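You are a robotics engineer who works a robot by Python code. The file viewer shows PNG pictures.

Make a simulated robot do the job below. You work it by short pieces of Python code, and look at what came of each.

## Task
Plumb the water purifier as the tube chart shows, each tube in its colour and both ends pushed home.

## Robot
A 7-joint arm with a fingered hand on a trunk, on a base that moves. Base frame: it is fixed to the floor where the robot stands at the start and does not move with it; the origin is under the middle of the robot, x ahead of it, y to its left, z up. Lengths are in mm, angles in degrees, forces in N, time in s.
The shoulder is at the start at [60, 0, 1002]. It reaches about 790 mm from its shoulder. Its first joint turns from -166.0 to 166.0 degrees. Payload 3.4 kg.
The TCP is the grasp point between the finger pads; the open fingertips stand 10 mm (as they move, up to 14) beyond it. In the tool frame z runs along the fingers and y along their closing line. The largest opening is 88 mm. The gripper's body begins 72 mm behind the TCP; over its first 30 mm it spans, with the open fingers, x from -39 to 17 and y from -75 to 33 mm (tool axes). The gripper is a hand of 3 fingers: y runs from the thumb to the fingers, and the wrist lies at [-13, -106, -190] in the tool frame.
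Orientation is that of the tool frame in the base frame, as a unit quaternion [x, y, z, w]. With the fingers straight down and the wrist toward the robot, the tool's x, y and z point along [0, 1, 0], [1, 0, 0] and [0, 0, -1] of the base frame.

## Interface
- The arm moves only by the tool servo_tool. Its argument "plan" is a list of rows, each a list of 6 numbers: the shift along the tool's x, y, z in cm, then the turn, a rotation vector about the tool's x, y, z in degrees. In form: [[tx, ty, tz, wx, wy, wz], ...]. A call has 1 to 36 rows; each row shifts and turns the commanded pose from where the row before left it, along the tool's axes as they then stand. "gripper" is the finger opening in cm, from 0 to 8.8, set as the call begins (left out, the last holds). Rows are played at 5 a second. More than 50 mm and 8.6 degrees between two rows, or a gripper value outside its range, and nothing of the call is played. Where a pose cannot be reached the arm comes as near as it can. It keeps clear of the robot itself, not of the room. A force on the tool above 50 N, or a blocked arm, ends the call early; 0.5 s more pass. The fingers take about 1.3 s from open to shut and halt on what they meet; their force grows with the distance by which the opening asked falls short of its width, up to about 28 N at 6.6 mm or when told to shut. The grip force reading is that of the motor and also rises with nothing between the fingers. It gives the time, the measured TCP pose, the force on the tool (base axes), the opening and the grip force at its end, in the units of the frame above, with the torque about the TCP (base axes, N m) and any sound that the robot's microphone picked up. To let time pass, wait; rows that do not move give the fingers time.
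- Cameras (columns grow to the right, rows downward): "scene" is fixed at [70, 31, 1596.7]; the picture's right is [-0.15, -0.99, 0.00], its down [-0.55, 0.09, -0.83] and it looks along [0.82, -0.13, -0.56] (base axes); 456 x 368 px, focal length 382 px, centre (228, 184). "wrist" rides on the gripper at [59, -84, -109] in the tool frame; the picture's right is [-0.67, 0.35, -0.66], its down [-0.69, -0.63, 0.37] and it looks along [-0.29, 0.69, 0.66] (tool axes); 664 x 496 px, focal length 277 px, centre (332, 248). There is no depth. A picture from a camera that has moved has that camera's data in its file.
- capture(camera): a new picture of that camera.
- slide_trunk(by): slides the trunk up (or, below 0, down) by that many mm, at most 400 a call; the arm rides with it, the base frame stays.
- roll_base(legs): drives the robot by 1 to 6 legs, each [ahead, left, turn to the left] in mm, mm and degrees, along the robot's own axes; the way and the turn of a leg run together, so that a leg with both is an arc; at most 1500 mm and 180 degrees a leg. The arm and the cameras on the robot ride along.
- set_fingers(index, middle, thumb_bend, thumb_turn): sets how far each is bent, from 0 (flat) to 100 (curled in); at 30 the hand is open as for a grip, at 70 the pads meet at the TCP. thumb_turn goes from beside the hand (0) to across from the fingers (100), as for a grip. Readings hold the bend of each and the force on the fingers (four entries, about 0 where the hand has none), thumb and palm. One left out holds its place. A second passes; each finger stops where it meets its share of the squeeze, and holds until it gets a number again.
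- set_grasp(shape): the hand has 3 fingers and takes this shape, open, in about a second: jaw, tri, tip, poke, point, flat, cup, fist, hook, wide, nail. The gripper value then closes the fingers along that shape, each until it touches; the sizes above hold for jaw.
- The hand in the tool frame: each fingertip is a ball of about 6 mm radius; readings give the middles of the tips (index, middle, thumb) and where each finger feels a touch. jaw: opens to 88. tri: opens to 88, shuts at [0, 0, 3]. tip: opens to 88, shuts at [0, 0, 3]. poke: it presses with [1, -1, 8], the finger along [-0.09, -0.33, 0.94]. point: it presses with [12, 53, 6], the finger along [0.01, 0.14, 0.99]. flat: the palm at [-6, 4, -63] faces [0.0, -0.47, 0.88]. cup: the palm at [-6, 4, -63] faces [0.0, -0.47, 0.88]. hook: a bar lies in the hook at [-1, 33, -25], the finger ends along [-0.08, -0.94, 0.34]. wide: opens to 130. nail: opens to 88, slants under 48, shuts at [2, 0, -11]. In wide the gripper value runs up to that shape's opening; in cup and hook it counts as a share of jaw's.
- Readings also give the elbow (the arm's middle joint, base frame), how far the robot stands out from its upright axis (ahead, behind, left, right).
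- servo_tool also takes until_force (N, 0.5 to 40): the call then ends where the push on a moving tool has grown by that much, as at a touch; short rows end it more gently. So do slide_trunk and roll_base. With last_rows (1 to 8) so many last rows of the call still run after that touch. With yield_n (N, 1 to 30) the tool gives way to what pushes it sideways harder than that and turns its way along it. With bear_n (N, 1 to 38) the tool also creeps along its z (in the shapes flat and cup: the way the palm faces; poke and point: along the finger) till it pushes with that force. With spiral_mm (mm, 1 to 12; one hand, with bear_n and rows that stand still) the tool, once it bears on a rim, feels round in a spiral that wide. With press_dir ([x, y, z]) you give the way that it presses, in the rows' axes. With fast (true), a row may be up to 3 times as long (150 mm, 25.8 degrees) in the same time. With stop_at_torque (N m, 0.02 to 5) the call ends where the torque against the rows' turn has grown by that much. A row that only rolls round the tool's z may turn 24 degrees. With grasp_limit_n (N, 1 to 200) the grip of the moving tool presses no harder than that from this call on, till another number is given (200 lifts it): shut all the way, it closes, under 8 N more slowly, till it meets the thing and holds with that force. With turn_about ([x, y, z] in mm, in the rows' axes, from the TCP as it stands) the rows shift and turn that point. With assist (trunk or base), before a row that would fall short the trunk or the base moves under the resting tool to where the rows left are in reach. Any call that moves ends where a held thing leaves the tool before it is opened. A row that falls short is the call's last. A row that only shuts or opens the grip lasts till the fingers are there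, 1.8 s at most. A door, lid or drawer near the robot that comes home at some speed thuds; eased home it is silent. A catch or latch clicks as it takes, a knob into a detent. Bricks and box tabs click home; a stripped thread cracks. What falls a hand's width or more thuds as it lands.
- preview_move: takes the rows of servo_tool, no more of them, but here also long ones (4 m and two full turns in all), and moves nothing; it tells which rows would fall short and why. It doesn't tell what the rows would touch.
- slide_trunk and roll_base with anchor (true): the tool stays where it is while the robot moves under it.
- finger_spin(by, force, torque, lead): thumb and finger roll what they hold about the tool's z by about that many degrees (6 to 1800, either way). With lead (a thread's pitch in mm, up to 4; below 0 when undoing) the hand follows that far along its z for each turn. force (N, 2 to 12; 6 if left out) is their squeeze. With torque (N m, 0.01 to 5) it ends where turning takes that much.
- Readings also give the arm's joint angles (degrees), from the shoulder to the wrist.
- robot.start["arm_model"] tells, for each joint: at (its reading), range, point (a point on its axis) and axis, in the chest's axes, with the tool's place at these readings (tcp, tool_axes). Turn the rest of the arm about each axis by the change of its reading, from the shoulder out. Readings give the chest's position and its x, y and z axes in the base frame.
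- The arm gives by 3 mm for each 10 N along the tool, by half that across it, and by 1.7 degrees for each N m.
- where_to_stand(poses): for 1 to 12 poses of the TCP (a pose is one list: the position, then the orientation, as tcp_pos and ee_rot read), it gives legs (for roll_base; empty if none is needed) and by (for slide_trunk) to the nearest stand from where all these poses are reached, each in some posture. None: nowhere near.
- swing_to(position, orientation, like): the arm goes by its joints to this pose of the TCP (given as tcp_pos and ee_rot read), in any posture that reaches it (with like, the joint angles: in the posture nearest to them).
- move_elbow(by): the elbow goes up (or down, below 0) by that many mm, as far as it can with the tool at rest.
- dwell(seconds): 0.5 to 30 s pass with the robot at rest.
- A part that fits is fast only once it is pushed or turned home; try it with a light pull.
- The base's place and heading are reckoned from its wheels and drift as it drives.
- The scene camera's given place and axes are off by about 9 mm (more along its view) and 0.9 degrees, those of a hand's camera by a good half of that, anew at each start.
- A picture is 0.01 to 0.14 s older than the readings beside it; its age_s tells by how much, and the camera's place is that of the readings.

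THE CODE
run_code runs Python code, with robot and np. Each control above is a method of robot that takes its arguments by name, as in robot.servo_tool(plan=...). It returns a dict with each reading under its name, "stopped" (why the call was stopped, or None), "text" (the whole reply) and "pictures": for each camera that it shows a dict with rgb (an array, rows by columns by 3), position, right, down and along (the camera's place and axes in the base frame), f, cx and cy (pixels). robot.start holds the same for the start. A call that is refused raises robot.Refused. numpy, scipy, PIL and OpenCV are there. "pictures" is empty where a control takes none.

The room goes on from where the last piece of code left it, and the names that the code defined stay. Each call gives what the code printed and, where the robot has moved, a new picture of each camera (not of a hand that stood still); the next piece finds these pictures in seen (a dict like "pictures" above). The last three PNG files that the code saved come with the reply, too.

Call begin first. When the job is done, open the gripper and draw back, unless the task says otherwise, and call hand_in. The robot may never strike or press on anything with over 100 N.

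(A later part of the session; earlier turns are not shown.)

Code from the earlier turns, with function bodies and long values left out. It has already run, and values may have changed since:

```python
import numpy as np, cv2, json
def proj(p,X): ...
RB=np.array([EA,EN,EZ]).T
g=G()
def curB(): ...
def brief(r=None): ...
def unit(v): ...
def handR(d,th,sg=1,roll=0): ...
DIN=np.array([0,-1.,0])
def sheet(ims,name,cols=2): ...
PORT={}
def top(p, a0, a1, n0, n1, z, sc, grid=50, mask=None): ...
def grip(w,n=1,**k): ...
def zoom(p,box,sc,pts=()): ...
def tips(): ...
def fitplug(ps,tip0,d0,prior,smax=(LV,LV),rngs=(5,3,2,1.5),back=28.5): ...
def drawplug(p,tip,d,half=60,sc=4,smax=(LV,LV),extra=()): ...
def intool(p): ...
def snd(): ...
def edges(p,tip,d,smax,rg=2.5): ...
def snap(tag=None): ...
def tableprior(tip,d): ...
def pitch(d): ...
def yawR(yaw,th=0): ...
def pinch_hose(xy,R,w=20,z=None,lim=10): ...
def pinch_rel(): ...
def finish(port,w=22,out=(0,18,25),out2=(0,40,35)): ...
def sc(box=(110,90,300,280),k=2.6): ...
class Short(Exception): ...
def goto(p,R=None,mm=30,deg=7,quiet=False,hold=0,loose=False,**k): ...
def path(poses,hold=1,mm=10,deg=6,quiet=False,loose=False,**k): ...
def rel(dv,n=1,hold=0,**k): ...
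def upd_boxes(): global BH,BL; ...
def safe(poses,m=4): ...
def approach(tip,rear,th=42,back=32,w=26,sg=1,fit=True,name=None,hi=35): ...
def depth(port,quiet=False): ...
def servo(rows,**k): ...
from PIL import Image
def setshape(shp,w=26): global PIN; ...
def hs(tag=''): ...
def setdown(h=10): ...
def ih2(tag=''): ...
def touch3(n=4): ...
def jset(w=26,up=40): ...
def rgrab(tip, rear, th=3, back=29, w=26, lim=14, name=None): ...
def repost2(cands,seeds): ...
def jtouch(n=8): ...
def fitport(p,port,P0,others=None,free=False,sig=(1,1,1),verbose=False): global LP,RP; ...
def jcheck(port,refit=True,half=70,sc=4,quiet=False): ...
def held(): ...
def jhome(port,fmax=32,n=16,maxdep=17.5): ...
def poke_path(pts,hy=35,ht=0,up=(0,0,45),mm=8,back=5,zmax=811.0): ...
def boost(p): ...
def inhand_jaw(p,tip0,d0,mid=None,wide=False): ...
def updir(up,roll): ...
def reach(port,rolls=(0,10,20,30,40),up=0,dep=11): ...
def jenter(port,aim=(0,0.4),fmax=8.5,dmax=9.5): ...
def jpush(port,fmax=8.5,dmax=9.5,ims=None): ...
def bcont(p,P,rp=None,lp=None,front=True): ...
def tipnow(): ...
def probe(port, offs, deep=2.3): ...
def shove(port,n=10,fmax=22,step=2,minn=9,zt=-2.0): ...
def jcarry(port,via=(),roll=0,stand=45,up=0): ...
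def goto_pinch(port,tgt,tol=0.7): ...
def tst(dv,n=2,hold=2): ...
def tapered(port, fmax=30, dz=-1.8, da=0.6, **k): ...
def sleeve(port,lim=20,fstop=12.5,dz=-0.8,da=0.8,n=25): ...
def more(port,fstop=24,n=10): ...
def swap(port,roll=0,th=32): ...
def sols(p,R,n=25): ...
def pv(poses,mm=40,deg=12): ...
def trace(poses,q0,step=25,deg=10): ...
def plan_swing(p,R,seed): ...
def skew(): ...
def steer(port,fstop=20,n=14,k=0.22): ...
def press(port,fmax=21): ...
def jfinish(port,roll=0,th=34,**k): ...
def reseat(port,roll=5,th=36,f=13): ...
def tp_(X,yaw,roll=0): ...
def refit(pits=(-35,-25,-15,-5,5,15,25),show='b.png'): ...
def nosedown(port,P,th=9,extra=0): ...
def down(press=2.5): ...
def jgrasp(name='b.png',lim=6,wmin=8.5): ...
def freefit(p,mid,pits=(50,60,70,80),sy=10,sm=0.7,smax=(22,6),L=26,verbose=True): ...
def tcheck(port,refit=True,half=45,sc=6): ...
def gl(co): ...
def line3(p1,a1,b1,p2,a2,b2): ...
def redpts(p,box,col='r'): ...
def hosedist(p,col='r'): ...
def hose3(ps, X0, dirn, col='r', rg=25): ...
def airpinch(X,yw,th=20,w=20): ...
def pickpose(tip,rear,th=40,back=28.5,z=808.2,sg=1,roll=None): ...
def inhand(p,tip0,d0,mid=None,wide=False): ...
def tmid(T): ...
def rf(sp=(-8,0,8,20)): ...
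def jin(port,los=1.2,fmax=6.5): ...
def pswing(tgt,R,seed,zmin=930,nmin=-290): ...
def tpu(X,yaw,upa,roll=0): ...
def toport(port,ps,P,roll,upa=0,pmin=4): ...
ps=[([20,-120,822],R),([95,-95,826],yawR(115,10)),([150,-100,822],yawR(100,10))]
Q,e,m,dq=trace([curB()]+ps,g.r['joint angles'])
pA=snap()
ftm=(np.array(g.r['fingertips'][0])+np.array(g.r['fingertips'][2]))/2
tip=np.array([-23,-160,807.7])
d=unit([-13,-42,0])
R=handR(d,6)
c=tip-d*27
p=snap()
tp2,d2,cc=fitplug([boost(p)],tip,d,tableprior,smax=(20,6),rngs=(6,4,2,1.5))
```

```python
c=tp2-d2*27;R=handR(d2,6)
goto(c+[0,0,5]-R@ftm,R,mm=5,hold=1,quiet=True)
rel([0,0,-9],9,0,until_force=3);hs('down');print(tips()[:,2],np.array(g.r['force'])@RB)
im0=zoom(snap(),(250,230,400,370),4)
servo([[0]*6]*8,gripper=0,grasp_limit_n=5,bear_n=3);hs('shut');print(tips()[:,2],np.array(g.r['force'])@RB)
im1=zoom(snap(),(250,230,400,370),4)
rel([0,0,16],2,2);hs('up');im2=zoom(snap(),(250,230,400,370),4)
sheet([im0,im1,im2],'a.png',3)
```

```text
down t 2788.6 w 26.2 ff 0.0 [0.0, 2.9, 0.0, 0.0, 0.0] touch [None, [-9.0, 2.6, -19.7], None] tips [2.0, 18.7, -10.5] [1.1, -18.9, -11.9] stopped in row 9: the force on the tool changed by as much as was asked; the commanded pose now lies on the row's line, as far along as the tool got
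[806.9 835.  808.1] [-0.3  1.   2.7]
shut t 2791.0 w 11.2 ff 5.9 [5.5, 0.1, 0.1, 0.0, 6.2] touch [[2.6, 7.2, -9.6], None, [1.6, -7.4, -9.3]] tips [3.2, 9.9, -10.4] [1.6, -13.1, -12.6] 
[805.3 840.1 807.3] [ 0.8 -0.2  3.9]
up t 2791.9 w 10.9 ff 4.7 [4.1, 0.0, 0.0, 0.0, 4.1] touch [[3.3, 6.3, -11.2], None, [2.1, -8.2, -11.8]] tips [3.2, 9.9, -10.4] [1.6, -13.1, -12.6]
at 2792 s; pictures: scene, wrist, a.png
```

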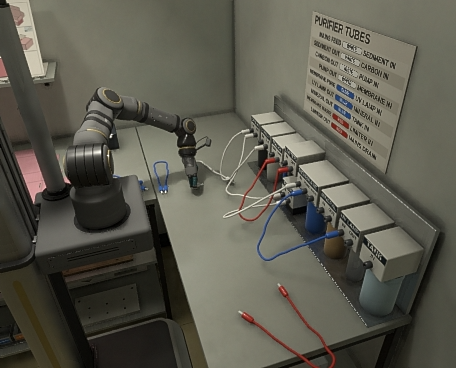

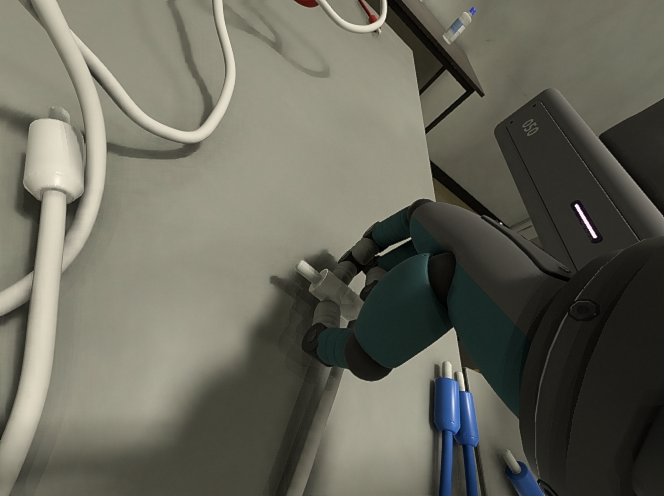

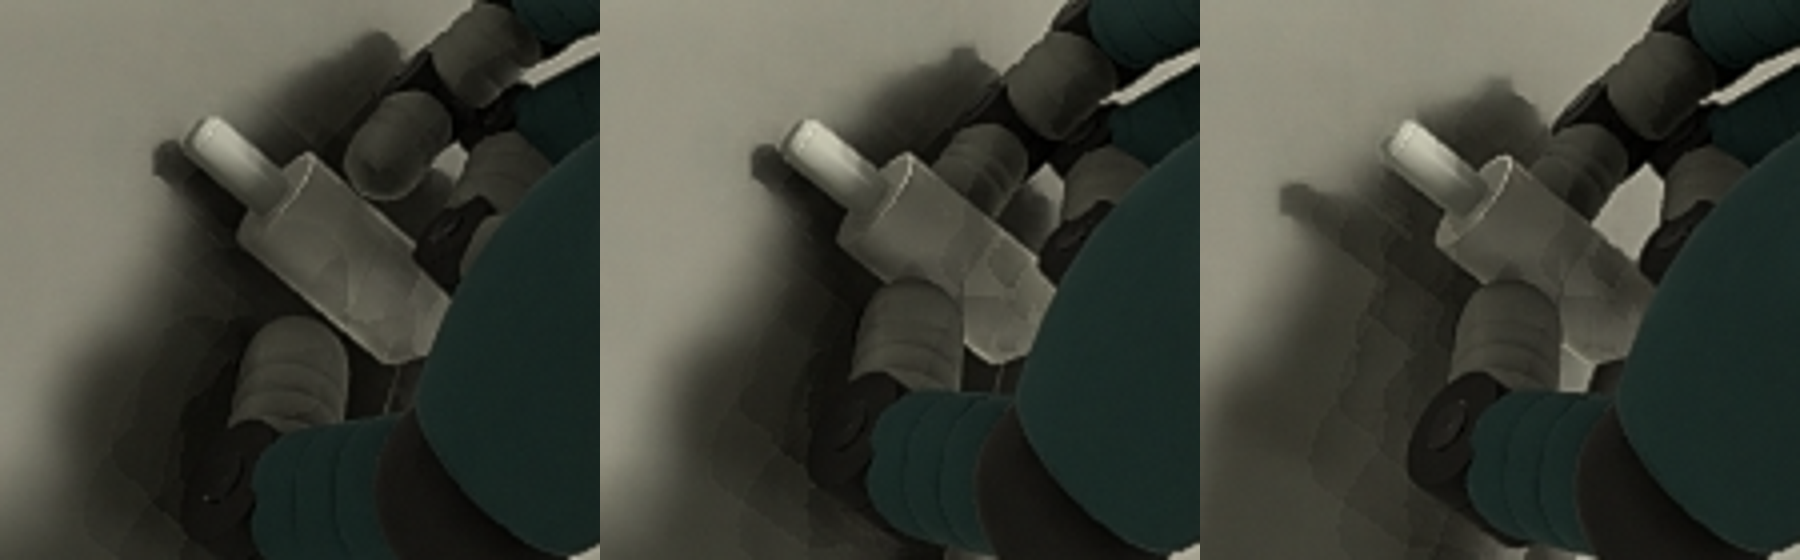

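```python
g.jmid=np.array([2.7,-1.8,-11.3]);g.dir=unit([np.cos(np.radians(4)),0,np.sin(np.radians(4))]);g.tip=g.jmid+g.dir*25
def rf2(sy=6):
    p=snap();c,t_,d_=freefit(p,g.jmid,pits=[pitch(g.dir)],sy=sy,L=(g.tip-g.jmid)@g.dir,smax=(20,6),verbose=False);g.c=c
    if c<16: g.tip,g.dir=t_,d_
    print('rf',t_,'pitch',pitch(d_),'yaw',round(d_[1]*57.3,1),'c',round(c,1),'w',g.r['gripper_width'],g.r['finger forces'][:5],g.r.get('touch'),'t',g.r['time'])
    return drawplug(intool(p),t_,d_,half=60,smax=(20,6))
ims=[rf2()]
grip(0,2,grasp_limit_n=10);ims.append(rf2())
p0,R0=curB()
for i in range(6):
    path([(p0+[-25,15,25],R0),(p0+[0,0,10],R0),(p0+[-25,15,25],R0),(p0+[0,0,10],R0)],mm=8,hold=1,quiet=True);ims.append(rf2())
    if not held(): break
sheet(ims,'a.png',4)
```

```text
rf [28.1 -1.8 -8.3] pitch 7.5 yaw -0.0 c 7.8 w 10.9 [4.1, 0.0, 0.0, 0.0, 4.1] [[3.3, 6.3, -11.2], None, [2.1, -8.2, -11.8]] t 2791.9
rf [28.  -0.8 -7.7] pitch 8.9 yaw 2.2 c 9.8 w 9.2 [8.6, 0.0, 0.0, 0.0, 8.6] [[2.8, 5.4, -10.7], None, [2.4, -8.3, -12.1]] t 2792.7
rf [27.8 -0.8 -7.4] pitch 9.6 yaw 2.2 c 10.5 w 9.3 [9.3, 0.0, 0.1, 0.0, 8.9] [[3.4, 6.5, -11.1], None, [1.3, -9.7, -13.2]] t 2797.1
rf [28.3 -0.2 -7.8] pitch 8.7 yaw 3.5 c 10.4 w 9.1 [8.8, 0.1, 0.0, 0.1, 8.5] [[3.2, 5.8, -11.2], None, [2.4, -8.4, -11.4]] t 2801.3
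rf [28.2 -1.8 -8.3] pitch 7.7 yaw -0.4 c 9.2 w 9.4 [9.6, 0.0, 0.0, 0.0, 9.1] [[3.8, 5.9, -11.2], None, [2.5, -8.6, -13.9]] t 2805.8
rf [28.1 -0.9 -8. ] pitch 8.3 yaw 1.6 c 9.7 w 8.9 [8.5, 0.0, 0.0, 0.0, 8.2] [[2.8, 5.7, -10.3], None, [2.0, -7.7, -11.2]] t 2810.1
rf [28.1 -1.6 -8.3] pitch 8.0 yaw -0.1 c 10.9 w 9.6 [9.7, 0.0, 0.0, 0.0, 9.1] [[3.3, 5.9, -12.2], None, [1.9, -9.0, -13.2]] t 2814.5
rf [28.1 -1.  -8.3] pitch 7.9 yaw 1.3 c 10.5 w 9.2 [8.5, 0.0, 0.1, 0.1, 8.3] [[2.9, 6.6, -10.6], None, [1.5, -8.6, -13.2]] t 2818.7
at 2819 s; pictures: scene, wrist, a.png
```

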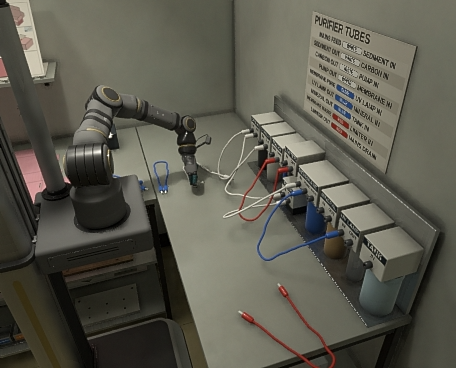

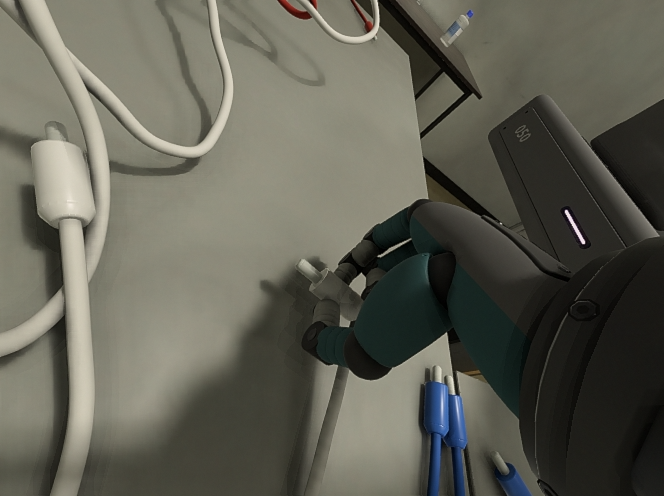

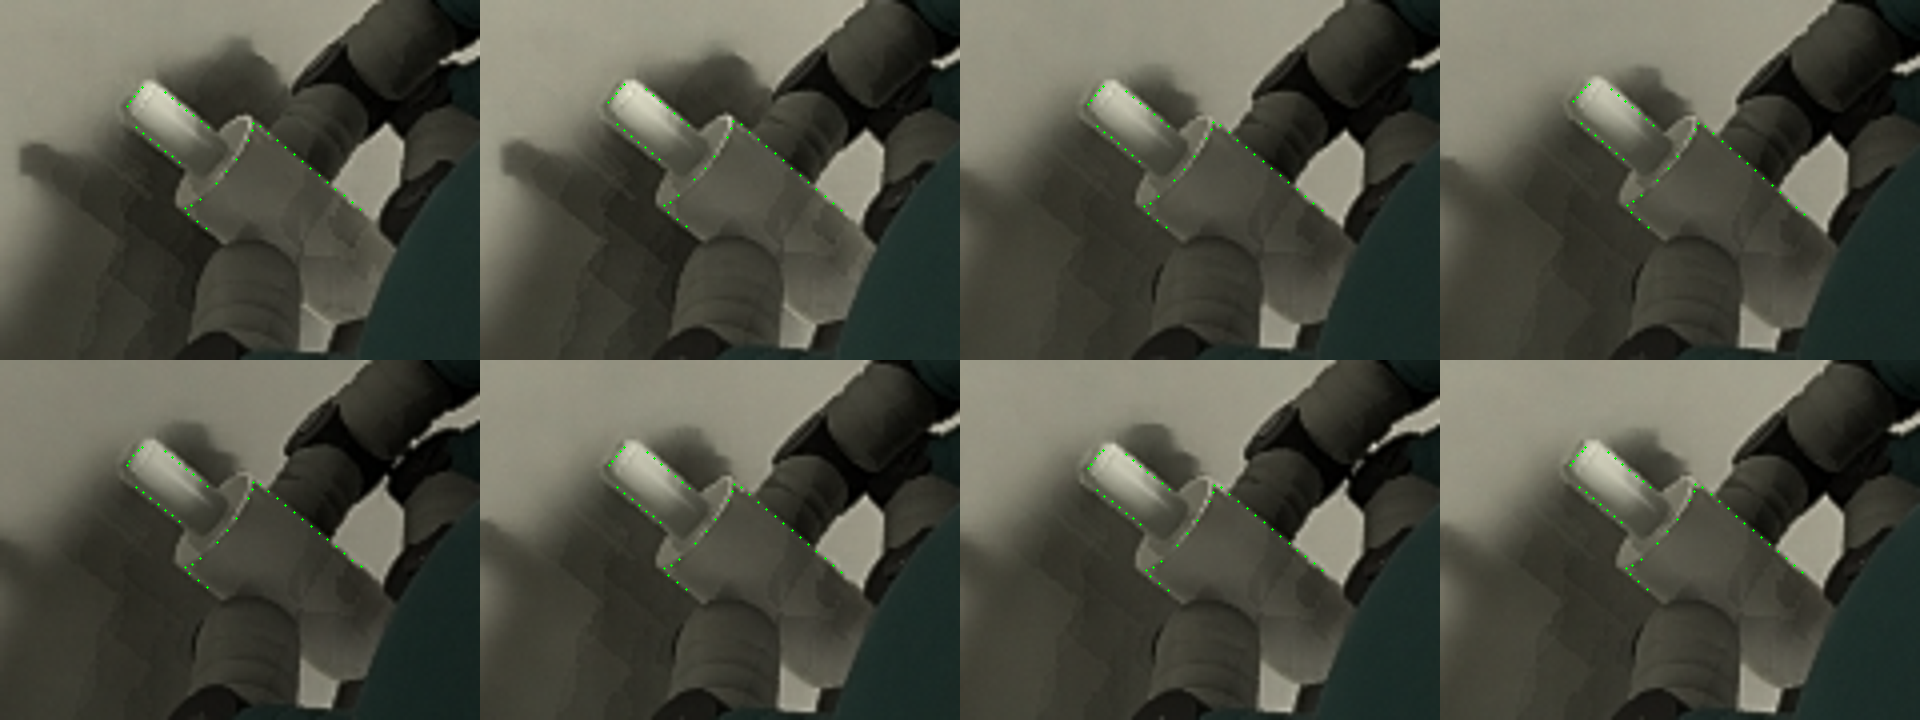

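```python
q_=intool(g.last)
im=zoom(g.last,(280,190,440,390),5).copy();im=np.clip(255*(im/255.)**0.6,0,255).astype(np.uint8)
for y in range(-50,61,10):
    for z in range(-60,11,10):
        uv=(np.array(proj(q_,np.array([2.5,y,z])))+0.5-[280,190])*5
        cv2.circle(im,(int(uv[0]),int(uv[1])),2,(0,255,255),-1)
        if y%20==0 and z%20==0: cv2.putText(im,'%d,%d'%(y,z),(int(uv[0])+3,int(uv[1])-3),cv2.FONT_HERSHEY_SIMPLEX,0.4,(255,255,0),1)
Image.fromarray(im).save('a.png')
```

```text
at 2819 s; pictures: a.png
```

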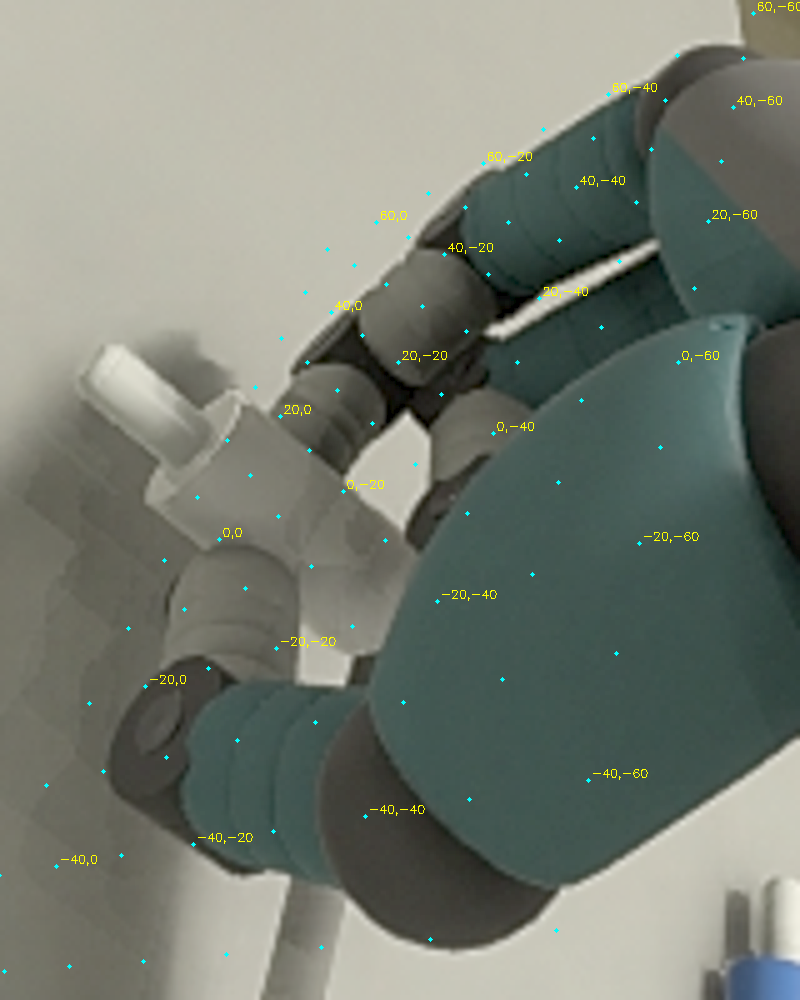

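```python
def inhand_jaw(p,tip0,d0,mid=None,wide=False):
    mid=g.jmid;th0=np.degrees(np.arctan2(d0[2],d0[0]))
    def pr(tip,d):
        c=tip+d*((mid-tip)@d)
        return np.concatenate([(c-mid)/0.5,[(d[1]-g.jyaw)*57.3/1.0,(np.degrees(np.arctan2(d[2],d[0]))-th0)/4]])
    best=None;q=boost(intool(p));L=(tip0-mid)@d0
    for da,dl in [(0,0),(-5,0),(5,0),(0,-2),(0,2)]:
        t_=np.radians(th0+da);d=unit([np.cos(t_),g.jyaw,np.sin(t_)])
        tp,d,c=fitplug([q],mid+d*(L+dl),d,pr,smax=(20,4),rngs=(2.5,1.5,1.5))
        e,gm=edges(q,tp,d,(20,4),rg=0.8);c+=np.sum(1-np.clip(gm/30,0,1))
        if best is None or c<best[2]: best=(tp,d,c)
        if best[2]<14: break
    return best
p0,R0=curB();goto([p0[0]-20,p0[1]+5,812],R0,mm=8,quiet=True)
rel([0,0,-18],12,0,until_force=2.0);t_,R_=curB();tipw=t_+R_@g.tip;dw=unit((R_@g.dir)*[1,1,0]);print(tipw,dw)
grip(28,3,grasp_limit_n=200);rel([0,0,45],3,0)
setshape('tri',25)
import time;t0_=time.time()
try: im=approach(tipw[:2],(tipw-dw*44)[:2],th=11,back=25.5,name='c.png',hi=25,w=25)
except Short as e: print(e)
print(time.time()-t0_)
```

```text
t 2822.8 B [ -35.4 -128.7  795.3] F [-0.1  0.1  0.8] w 9.6 ff 9.8 q [-82.  74. -50.  86.  30.  72. 137.] STOP:stopped in row 12: the force on the tool changed by as much as was asked; the commanded pose now lies on the row's line, as far along as the tool got
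[ -42.4 -154.8  806.7] [-0.3 -0.9 -0. ]
clear (35.4, 5, 'table') (60.4, 5, 'table')
t 2830.9 B [ -34.1 -129.6  822.1] F [-0.3 -0.4 -0.2] w 26.8 ff 0.0 q [-86.  73. -53.  87.  27.  75. 142.] 
fit [ -42.4 -155.9  807.7] [-15.8 -55.1  -0. ] 7.2
3.8206493854522705
at 2831 s; pictures: scene, wrist, c.png
```

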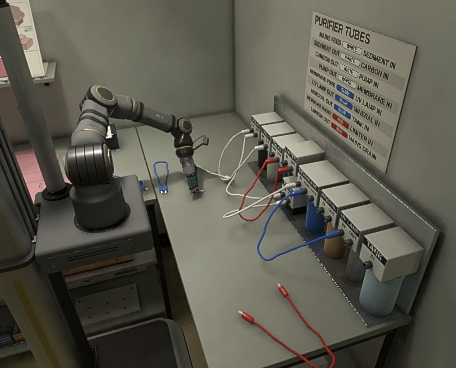

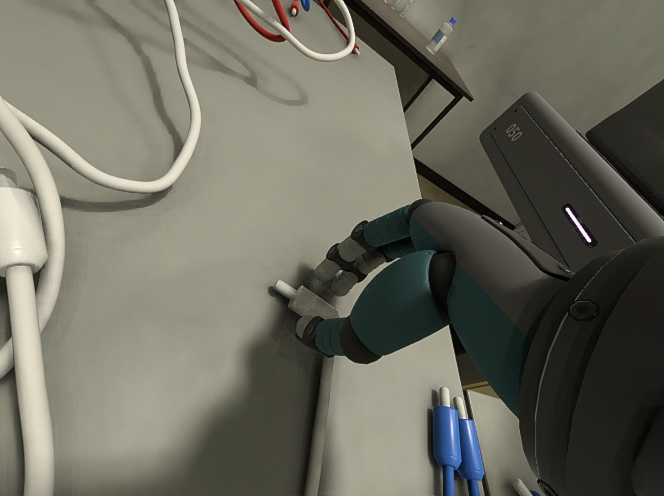

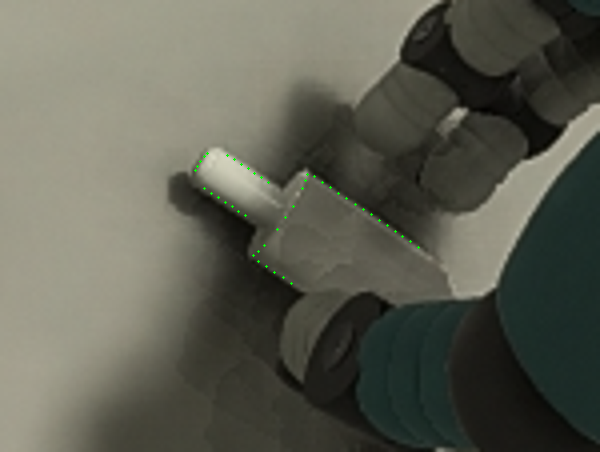

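```python
def rf(sp=(0,)):
    p=snap();pt=pitch(g.dir)
    for sp in ((0,),(-10,10,22)):
        c,t_,d_=freefit(p,g.jmid,pits=[pt+s for s in sp],sy=2.5 if pt<30 else 10,L=(g.tip-g.jmid)@g.dir,smax=(20,4),verbose=False)
        if c<14: break
    g.c=c
    if c<16: g.tip,g.dir=t_,d_
    print('rf',t_,'pitch',pitch(d_),'yaw',round(d_[1]*57.3,1),'c',round(c,1),'w',g.r['gripper_width'],g.r['finger forces'][:5],'t',g.r['time'])
    return drawplug(intool(p),t_,d_,half=60,smax=(20,4))
i2=jgrasp(lim=9);print(i2)
if i2:
    w0=g.r['gripper_width']
    path(safe([tpu([-52,-168,860],-12,0),tpu([-85,-215,925],-6,5,2)]),mm=14,deg=5,hold=1,quiet=True);Image.fromarray(rf()).save('a.png')
    if held() and g.r['gripper_width']>w0-1.5 and 6<pitch(g.dir)<20:
        P=PORT['Fe']+[-1.5,0.8,0.5]
        ok=toport('Fe',[tpu([-120,-285,962],0,6,4),tpu(P+[0,40,1],0,4,4)],P,4,0);print(ok)
Image.fromarray(sc((130,110,320,260),4)).save('c.png')
```

```text
[-0.7 -0.4  0.3] [810.5 807.6 807.7]
down t 2834.2 w 23.8 ff 0.0 [0.1, 1.8, 0.0, 0.0, 1.5] touch [None, [-10.9, 17.4, 10.7], [-5.7, -19.7, 10.1]] tips [7.2, 17.1, 3.0] [0.2, -19.0, 3.2] stopped in row 8: the force on the tool changed by as much as was asked; the commanded pose now lies on the row's line, as far along as the tool got
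shut t 2835.6 w 12.7 ff 9.3 [3.7, 5.5, 0.0, 0.1, 8.2] touch [[6.5, 6.9, 3.9], [-8.5, 7.2, 3.6], [0.4, -7.0, 1.8]] tips [6.7, 12.2, 2.4] [1.3, -11.3, 2.6] 
on table: tip [26.4  0.4  8.9] pitch 11.0 yaw 2.0 c 9.5
touch [ 7.1  7.6  3.4 -7.   6.7  3.5 -0.1 -7.1  3. ] yaw 3.8 mid [-0.   0.   3.2] axis there [-0.1 -0.5  3.7]
inhand [26.   0.8  9.6] 12.0 c 12.5 w 10.8 ff 8.8
True
rf [25.1  1.1 10.9] pitch 15.3 yaw 3.9 c 7.8 w 10.8 [3.4, 4.2, 0.0, 0.1, 7.8] t 2840.3
rf [25.4 -0.5  9.2] pitch 10.8 yaw 0.8 c 10.3 w 10.0 [3.0, 4.5, 0.0, 0.0, 7.7] t 2843.0
located [-129.3 -365.2  960.3]
off [ 1.2 12.5  0.6] dir [-0.3 -2.5] | hand [25.7 -0.4 10.1] 13.1 c 7.9 | P [-129.4 -365.5  959.9] 8.6 | F [ 0.9  0.4 -0.4] ff 8.8 w 10.0 
True
at 2844 s; pictures: scene, wrist, a.png, b.png, c.png
```

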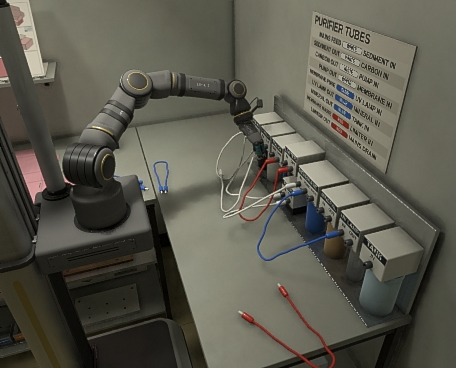

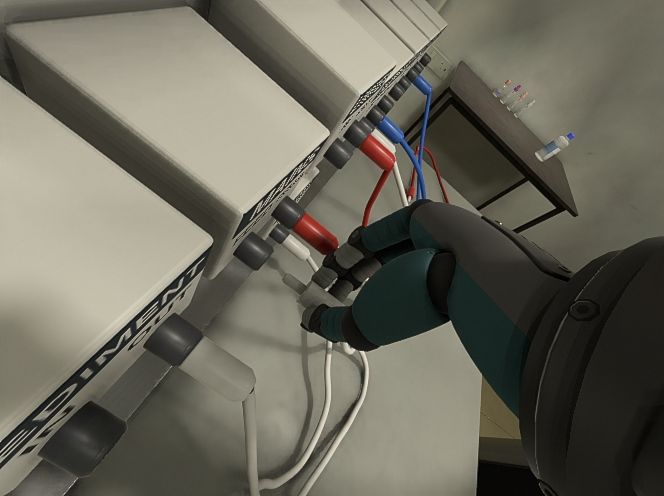

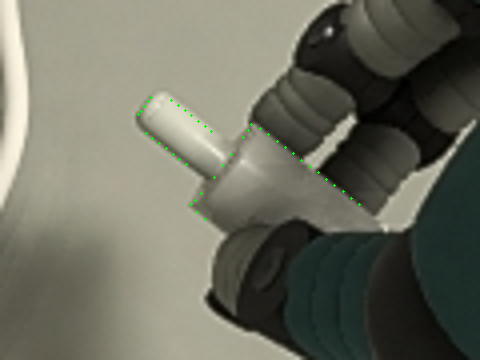

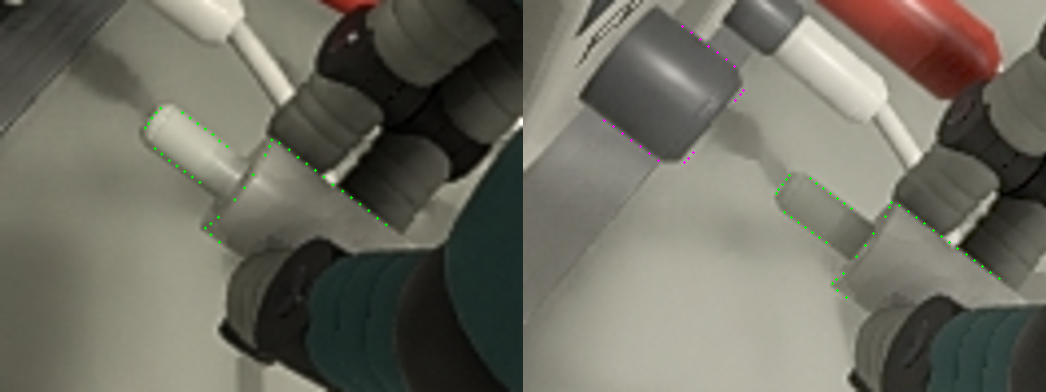

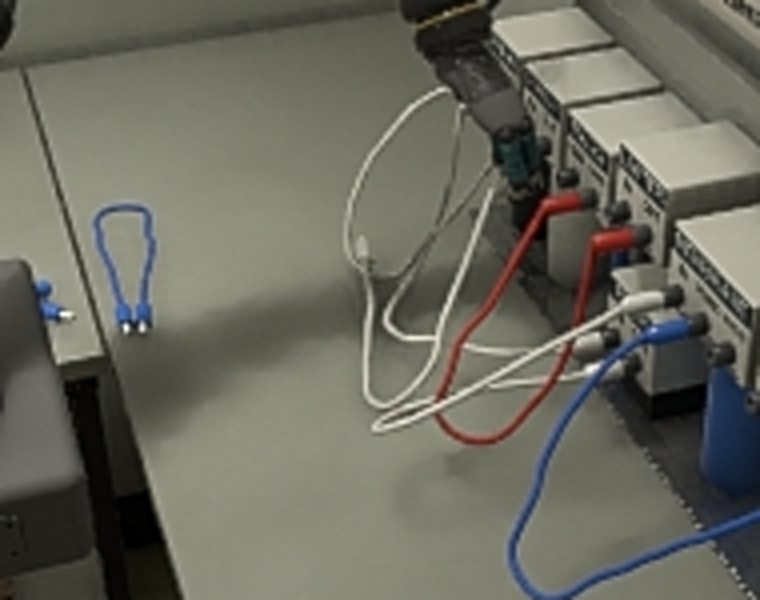

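```python
ok=jin('Fe',los=1.9,fmax=6.5);print(ok,g.dep);brief()
```

```text
off [1.2 6.9 1.7] dir [-0.9 -1.3] | hand [26.5 -0.   9.8] 12.0 c 5.0 | P [-129.4 -366.3  959.4] 3.4 | F [ 0.4 -0.5 -0.2] ff 9.2 w 10.0 
off [0.9 3.2 1.8] dir [-0.9 -0.7] | hand [26.7  0.   9.5] 11.3 c 5.2 | P [-129.7 -366.8  960.2] 3.3 | F [ 0.2 -0.5 -0.3] ff 8.9 w 9.4 
off [0.9 3.2 1.7] dir [-1.  -1.2] | hand [26.6  0.1  9.7] 11.8 c 4.9 | P [-129.7 -366.8  960.2] 3.8 | F [ 0.1  0.7 -0.9] ff 9.0 w 9.9 
off [0.9 0.4 1.4] dir [-1.  -1.2] | hand [26.6  0.   9.7] 11.8 c 0 | P [-128.8 -366.9  958.6] 5.0 | F [ 0.2 -0.2 -0.2] ff 9.1 w 10.3 
off [ 0.7 -1.2  1.4] dir [-1.  -1.2] | hand [26.6  0.   9.7] 11.8 c 0 | P [-129.1 -367.   959.7] 5.0 | F [-0.2  0.2 -0.1] ff 9.0 w 10.3 
off [ 0.9 -2.7  1.8] dir [-1.  -1.2] | hand [26.6  0.   9.7] 11.8 c 0 | P [-129.6 -367.8  959.6] 4.6 | F [ 0.3  0.1 -0.6] ff 9.3 w 10.3 
off [ 0.5 -3.7  1.5] dir [-1.  -1.2] | hand [26.6  0.   9.7] 11.8 c 0 | P [-128.9 -366.3  960.3] 4.7 | F [ 0.1  1.7 -0.2] ff 9.6 w 10.3 
off [ 0.7 -4.6  2.1] dir [-1.  -1.2] | hand [26.6  0.   9.7] 11.8 c 0 | P [-129.6 -367.2  959.5] 4.5 | F [-0.6  2.7  0. ] ff 9.3 w 10.3 
off [ 0.3 -5.9  1.8] dir [-1.  -1.3] | hand [26.6  0.   9.7] 11.8 c 0 | P [-129.6 -366.6  959.2] 4.0 | F [-0.8  4.  -0.2] ff 8.7 w 10.3 
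off [ 0.  -6.8  2.1] dir [-1.  -1.3] | hand [26.6  0.   9.7] 11.8 c 0 | P [-130.2 -366.9  959.8] 4.9 | F [-0.6  5.5  0.2] ff 9.1 w 10.3 
off [ 0.  -7.5  2.4] dir [-1.  -1.3] | hand [26.6  0.   9.7] 11.8 c 0 | P [-128.9 -366.6  959.8] 4.5 | F [-0.1  6.3  0.6] ff 8.8 w 10.3 
off [ 0.3 -8.2  2.7] dir [-1.  -1.3] | hand [26.6  0.   9.7] 11.8 c 0 | P [-129.1 -366.9  958.4] 5.8 | F [-0.8  7.6 -0.3] ff 9.1 w 10.4 
True 8.185784898437703
t 2853.2 B [-129.5 -347.1  965.7] F [-0.8  7.5  0.6] w 10.4 ff 9.1 q [-52.  64. -57.  61.  15.  73. 105.]
at 2853 s; pictures: scene, wrist, a.png
```

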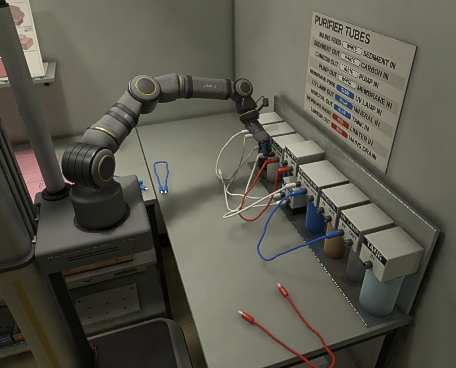

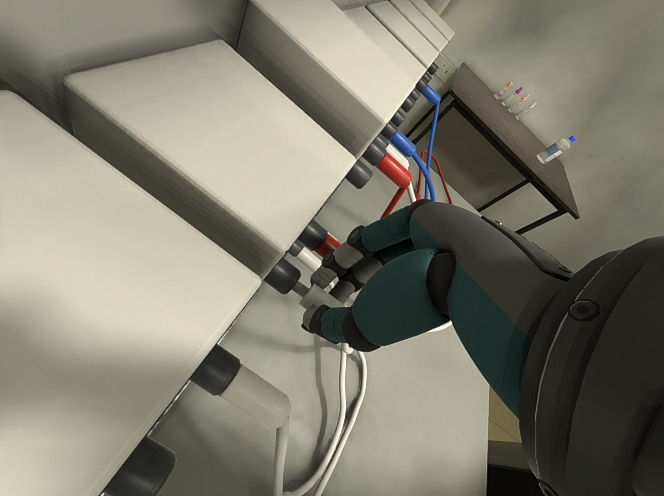

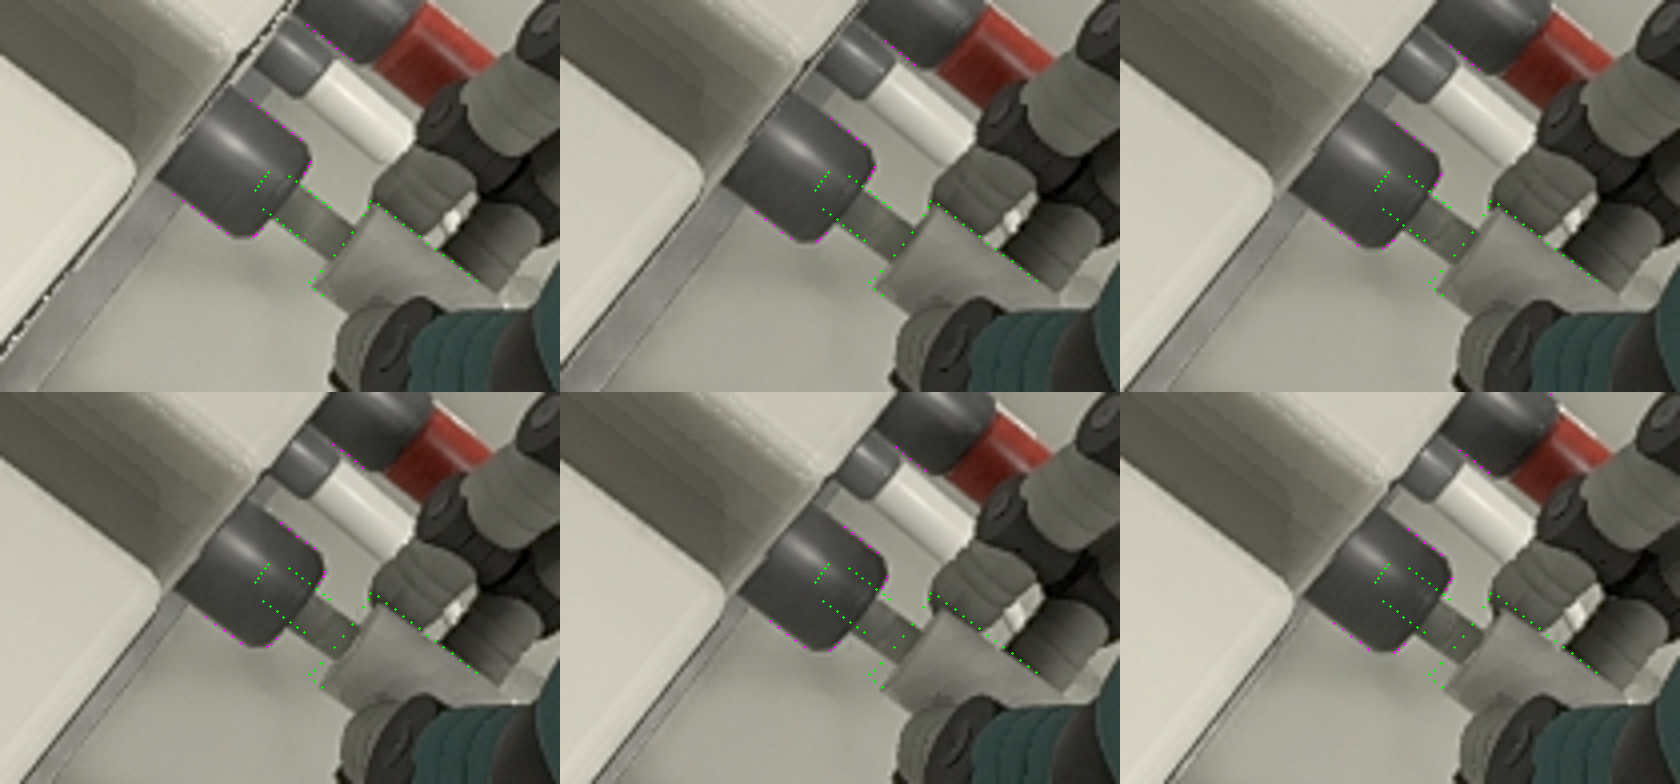

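```python
def realdep(port):
    p=snap();P=g.P;pr=lambda tip,d: np.concatenate([(tip-P)[[0,2]]/1.5,d[[0,2]]*57.3/3]);best=None
    for dd_ in (4.5,6.5,8.5):
        tp,d,c=fitplug([boost(p)],P+[0,-dd_,0],DIN,pr,smax=(14,4),rngs=(2.5,1.5))
        if best is None or c<best[2]: best=(tp,d,c)
    tp,d,c=best;print('real depth',round(-(tp-P)[1],1),'dir',d[[0,2]]*57.3,'c',round(c,1),'F',np.array(g.r.get('mean force',g.r['force']))@RB,'w',g.r['gripper_width'])
    g.im=drawplug(p,tp,d,half=60,sc=4,smax=(14,4));return -(tp-P)[1]
realdep('Fe');ims=[g.im]
grip(0,2,grasp_limit_n=13)
for i in range(3):
    rel([0,-1.3,0],1,2);dd=realdep('Fe');ims.append(g.im);g.F=np.array(g.r['mean force'])@RB
    if dd>6.8 or g.F[1]>10.5 or not held(): break
sheet(ims,'a.png',4)
```

```text
real depth 9.2 dir [-0.1 -1.8] c 3.8 F [-0.8  7.6 -0.3] w 10.4
real depth 5.6 dir [ 2.7 -1.4] c 4.4 F [-0.8  8.5 -0.1] w 10.4
real depth 6.1 dir [ 0.6 -2.4] c 2.7 F [-1.2  9.8 -0.3] w 10.4
real depth 3.5 dir [ 2.1 -1. ] c 1.7 F [-1.5 10.7 -1. ] w 10.4
at 2856 s; pictures: scene, wrist, a.png
```

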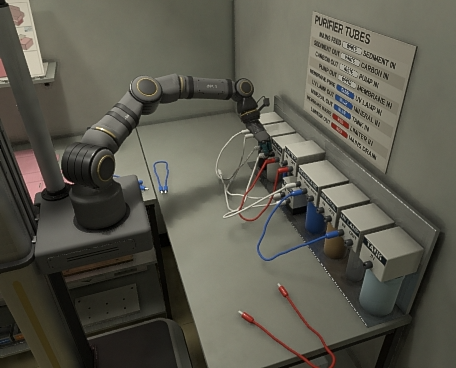

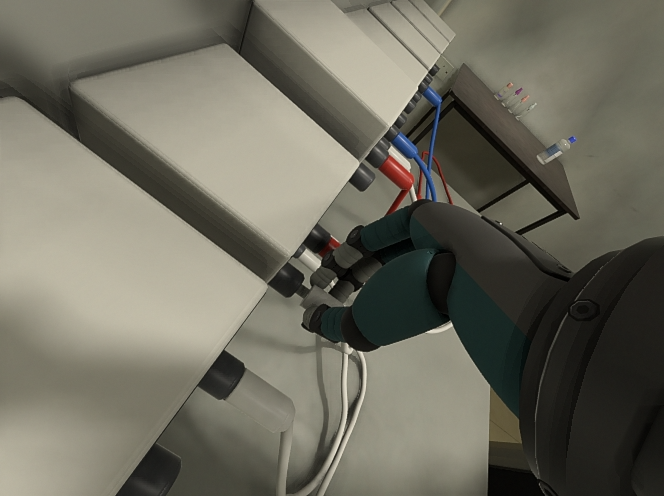

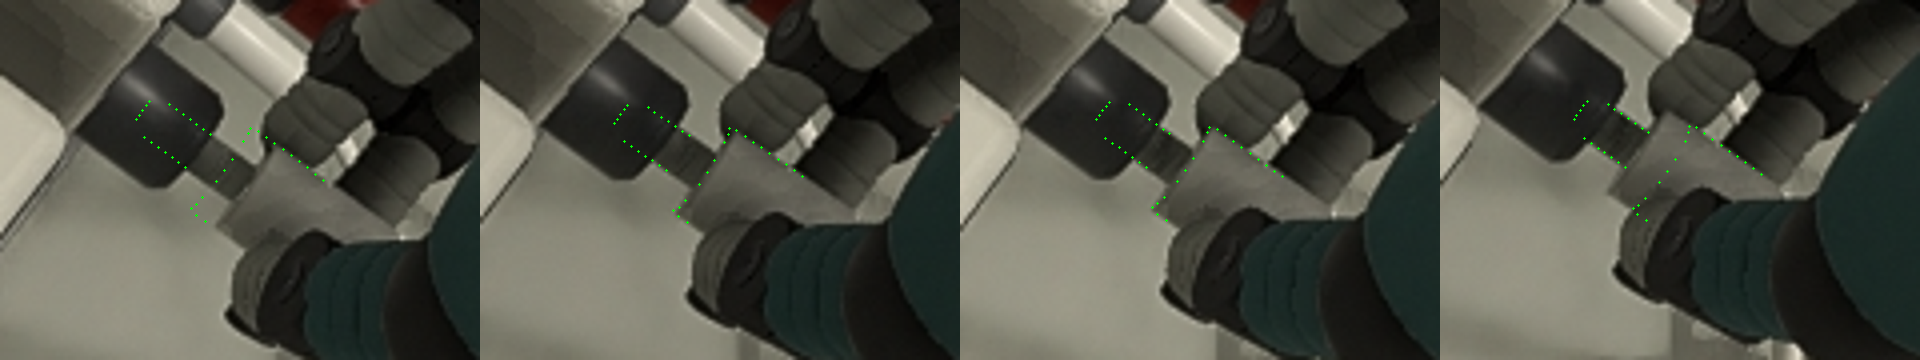

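```python
ok=jfinish('Fe',roll=4,th=34)
```

```text
seat [ 0.1 -7.3  0.1] [  0.6 -57.3   0.5] 7.8
clear (0.6, 2, 33) (0.3, 2, 33)
pinch at [ 0.7 24.9 -0.1]
[0.6 0.5 0.6]
   depth 7.2 lat [ 0.3 -0.1] dir [ 2.3 -2.2] c 8.1 F [0.6 0.5 0.6] w 10.1 8.9 
  dep 7.2 skew 3.1 dir [ 2.4 -1.9] F [-0.4  1.6  0.1] pinch [ 1.3 25.   0.5] w 10.2 9.4 
  dep 7.3 skew 3.0 dir [ 2.1 -2.4] F [-0.8  2.7  0.3] pinch [ 1.7 25.1 -0.1] w 10.1 20.1 
  dep 7.4 skew 0.2 dir [-0.  -0.5] F [-1.2  1.   0.3] pinch [ 2.8 25.3 -0.6] w 9.7 8.9 
  dep 7.1 skew 0.1 dir [-0.5 -1.1] F [-0.7  3.  -0. ] pinch [ 3.  24.4 -0.8] w 9.8 19.8 
  dep 7.0 skew 2.5 dir [ 0.9 -3.4] F [-0.8  4.7  0.1] pinch [ 2.7 23.7 -1.4] w 9.4 20.1 
  dep 7.1 skew 2.6 dir [ 1.5 -2.7] F [-1.3  4.8  0.2] pinch [ 2.5 23.7 -1.5] w 9.4 19.8 
  dep 7.2 skew 2.0 dir [ 1.6 -1.2] F [-1.8  3.9 -0.1] pinch [ 2.9 23.9 -2.1] w 9.4 20.1 
  dep 7.0 skew 2.1 dir [ 1.  -2.5] F [-1.9  6.3  0.1] pinch [ 3.  23.6 -1.9] w 9.4 19.8 
  dep 7.1 skew 2.0 dir [ 1.  -2.2] F [-2.6  9.1 -0.3] pinch [ 3.  22.9 -1.8] w 9.4 20.0 
   depth 7.2 lat [ 0.3 -0. ] dir [ 1.2 -2.1] c 7.3 F [-2.   9.4 -0.2] w 9.0 27.5 
  dep 7.2 skew 1.9 dir [ 0.7 -2.4] F [-3.1 13.1 -0.3] pinch [ 3.6 22.5 -2.1] w 9.0 27.2 
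  dep 7.3 skew 2.0 dir [ 1.  -2.1] F [-4.  15.1 -0.2] pinch [ 3.5 22.  -2. ] w 9.0 28.6 
  dep 7.5 skew 3.0 dir [ 2.4 -1.9] F [-2.8 17.2  0.1] pinch [ 3.5 20.4 -2.7] w 9.1 27.6 
  dep 7.4 skew 4.3 dir [ 1.8 -5.3] F [-3.3 13.4 -2.9] pinch [ 5.3 17.4 -8. ] w 9.1 27.8 
  dep 7.3 skew 4.6 dir [ 1.8 -5.6] F [-3.3 10.6 -9.1] pinch [ 5.5 17.3 -8.2] w 9.0 27.8 
snapped False
at 2883 s; pictures: scene, wrist, b.png, a.png
```

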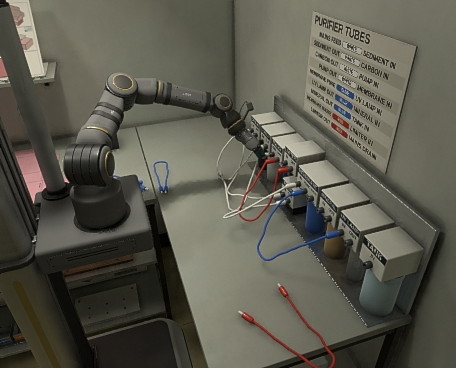

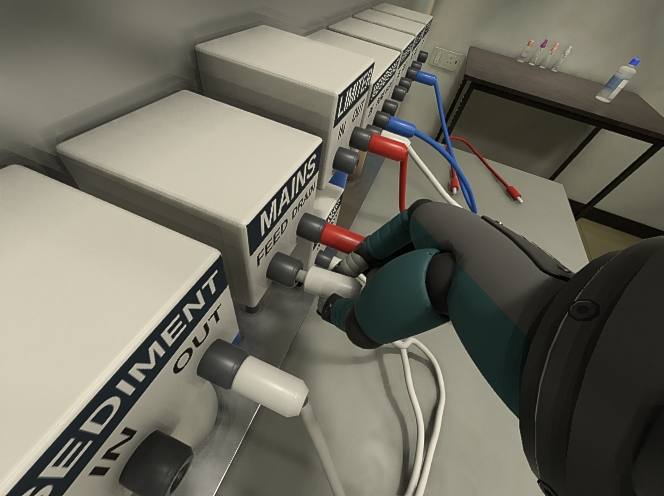

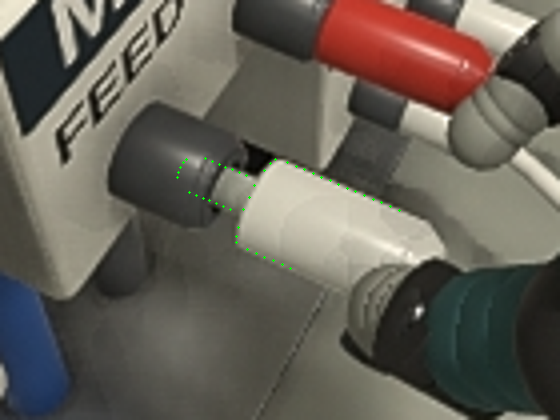

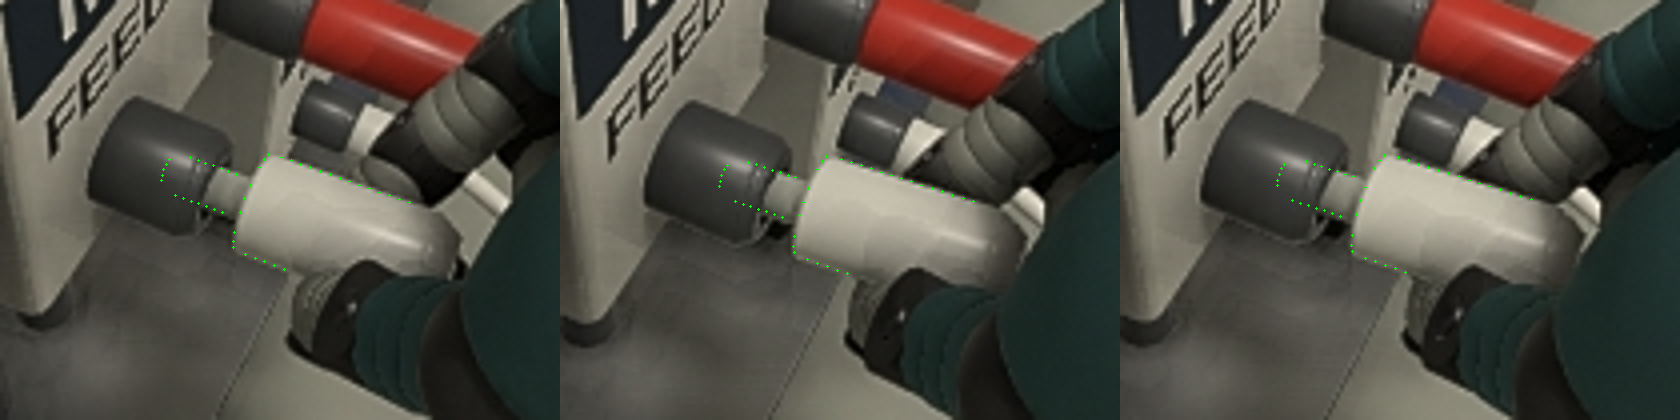

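```python
def steer(port,fstop=20,n=14,k=0.1):
    snapped=False;ims=[]
    depth(port)
    for i in range(n):
        dd=g.sd[[0,2]]*57.3-[1.0,0.3];corr2=np.clip(k*np.clip(dd,-3,3)+0.22*g.F[[0,2]],-0.6,0.6);corr=np.array([corr2[0],0,corr2[1]])
        rel(corr+[0,0 if np.linalg.norm(g.F[[0,2]])>2.2 and not snapped else -1.6,0],1,2);h=snd();depth(port,True);ims.append(g.im);pr_=pinch_rel()
        print('  dep',round(g.dep,1),'dir',g.sd[[0,2]]*57.3,'F',g.F,'pinch',pr_,'w',g.r['gripper_width'],g.r['finger_force'],h or '')
        if snapped and g.F[1]>13: break
        snapped|=any('snap' in x for x in h)
        if g.r['stopped'] or not held() or np.linalg.norm(g.F[[0,2]])>5 or pr_[1]<10 or abs(pr_[2]+1)>3.5 or g.F[1]>fstop: break
    sheet(ims[-3:],'a.png',3);return snapped
rel([0,4,-1],2,0);grip(19,2,grasp_limit_n=200);rel([-3,4,7],3,2)
goto_pinch('Fe',[1.2,25.5,-0.3]);g.dep=7.3;depth('Fe')
ok=press('Fe');print(ok)
if ok: finish('Fe',w=20);upd_boxes()
```

```text
pinch at [ 1.  26.4 -1.5]
   depth 6.9 lat [ 0.6 -0.1] dir [ 4.3 -7.5] c 12.5 F [  3.   -6.9 -22.7] w 13.1 0.1 
[  2.9  -1.8 -19.1]
   depth 7.0 lat [ 0.5 -0.1] dir [ 4.9 -7.1] c 12.3 F [  2.9  -1.8 -19.1] w 10.1 20.6 
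  dep 6.9 dir [ 4.1 -7.4] F [  1.9  -2.  -17.9] pinch [ 0.7 28.1  1.2] w 10.1 20.0 
   depth 6.9 lat [ 0.6 -0.1] dir [ 4.4 -7.7] c 13.6 F [  3.   -1.7 -19.2] w 8.5 28.0 
  dep 6.8 dir [ 4.3 -8.1] F [  2.6  -0.6 -18. ] pinch [ 1.5 28.1  0.3] w 8.5 27.7 
False
at 2898 s; pictures: scene, wrist, a.png
```

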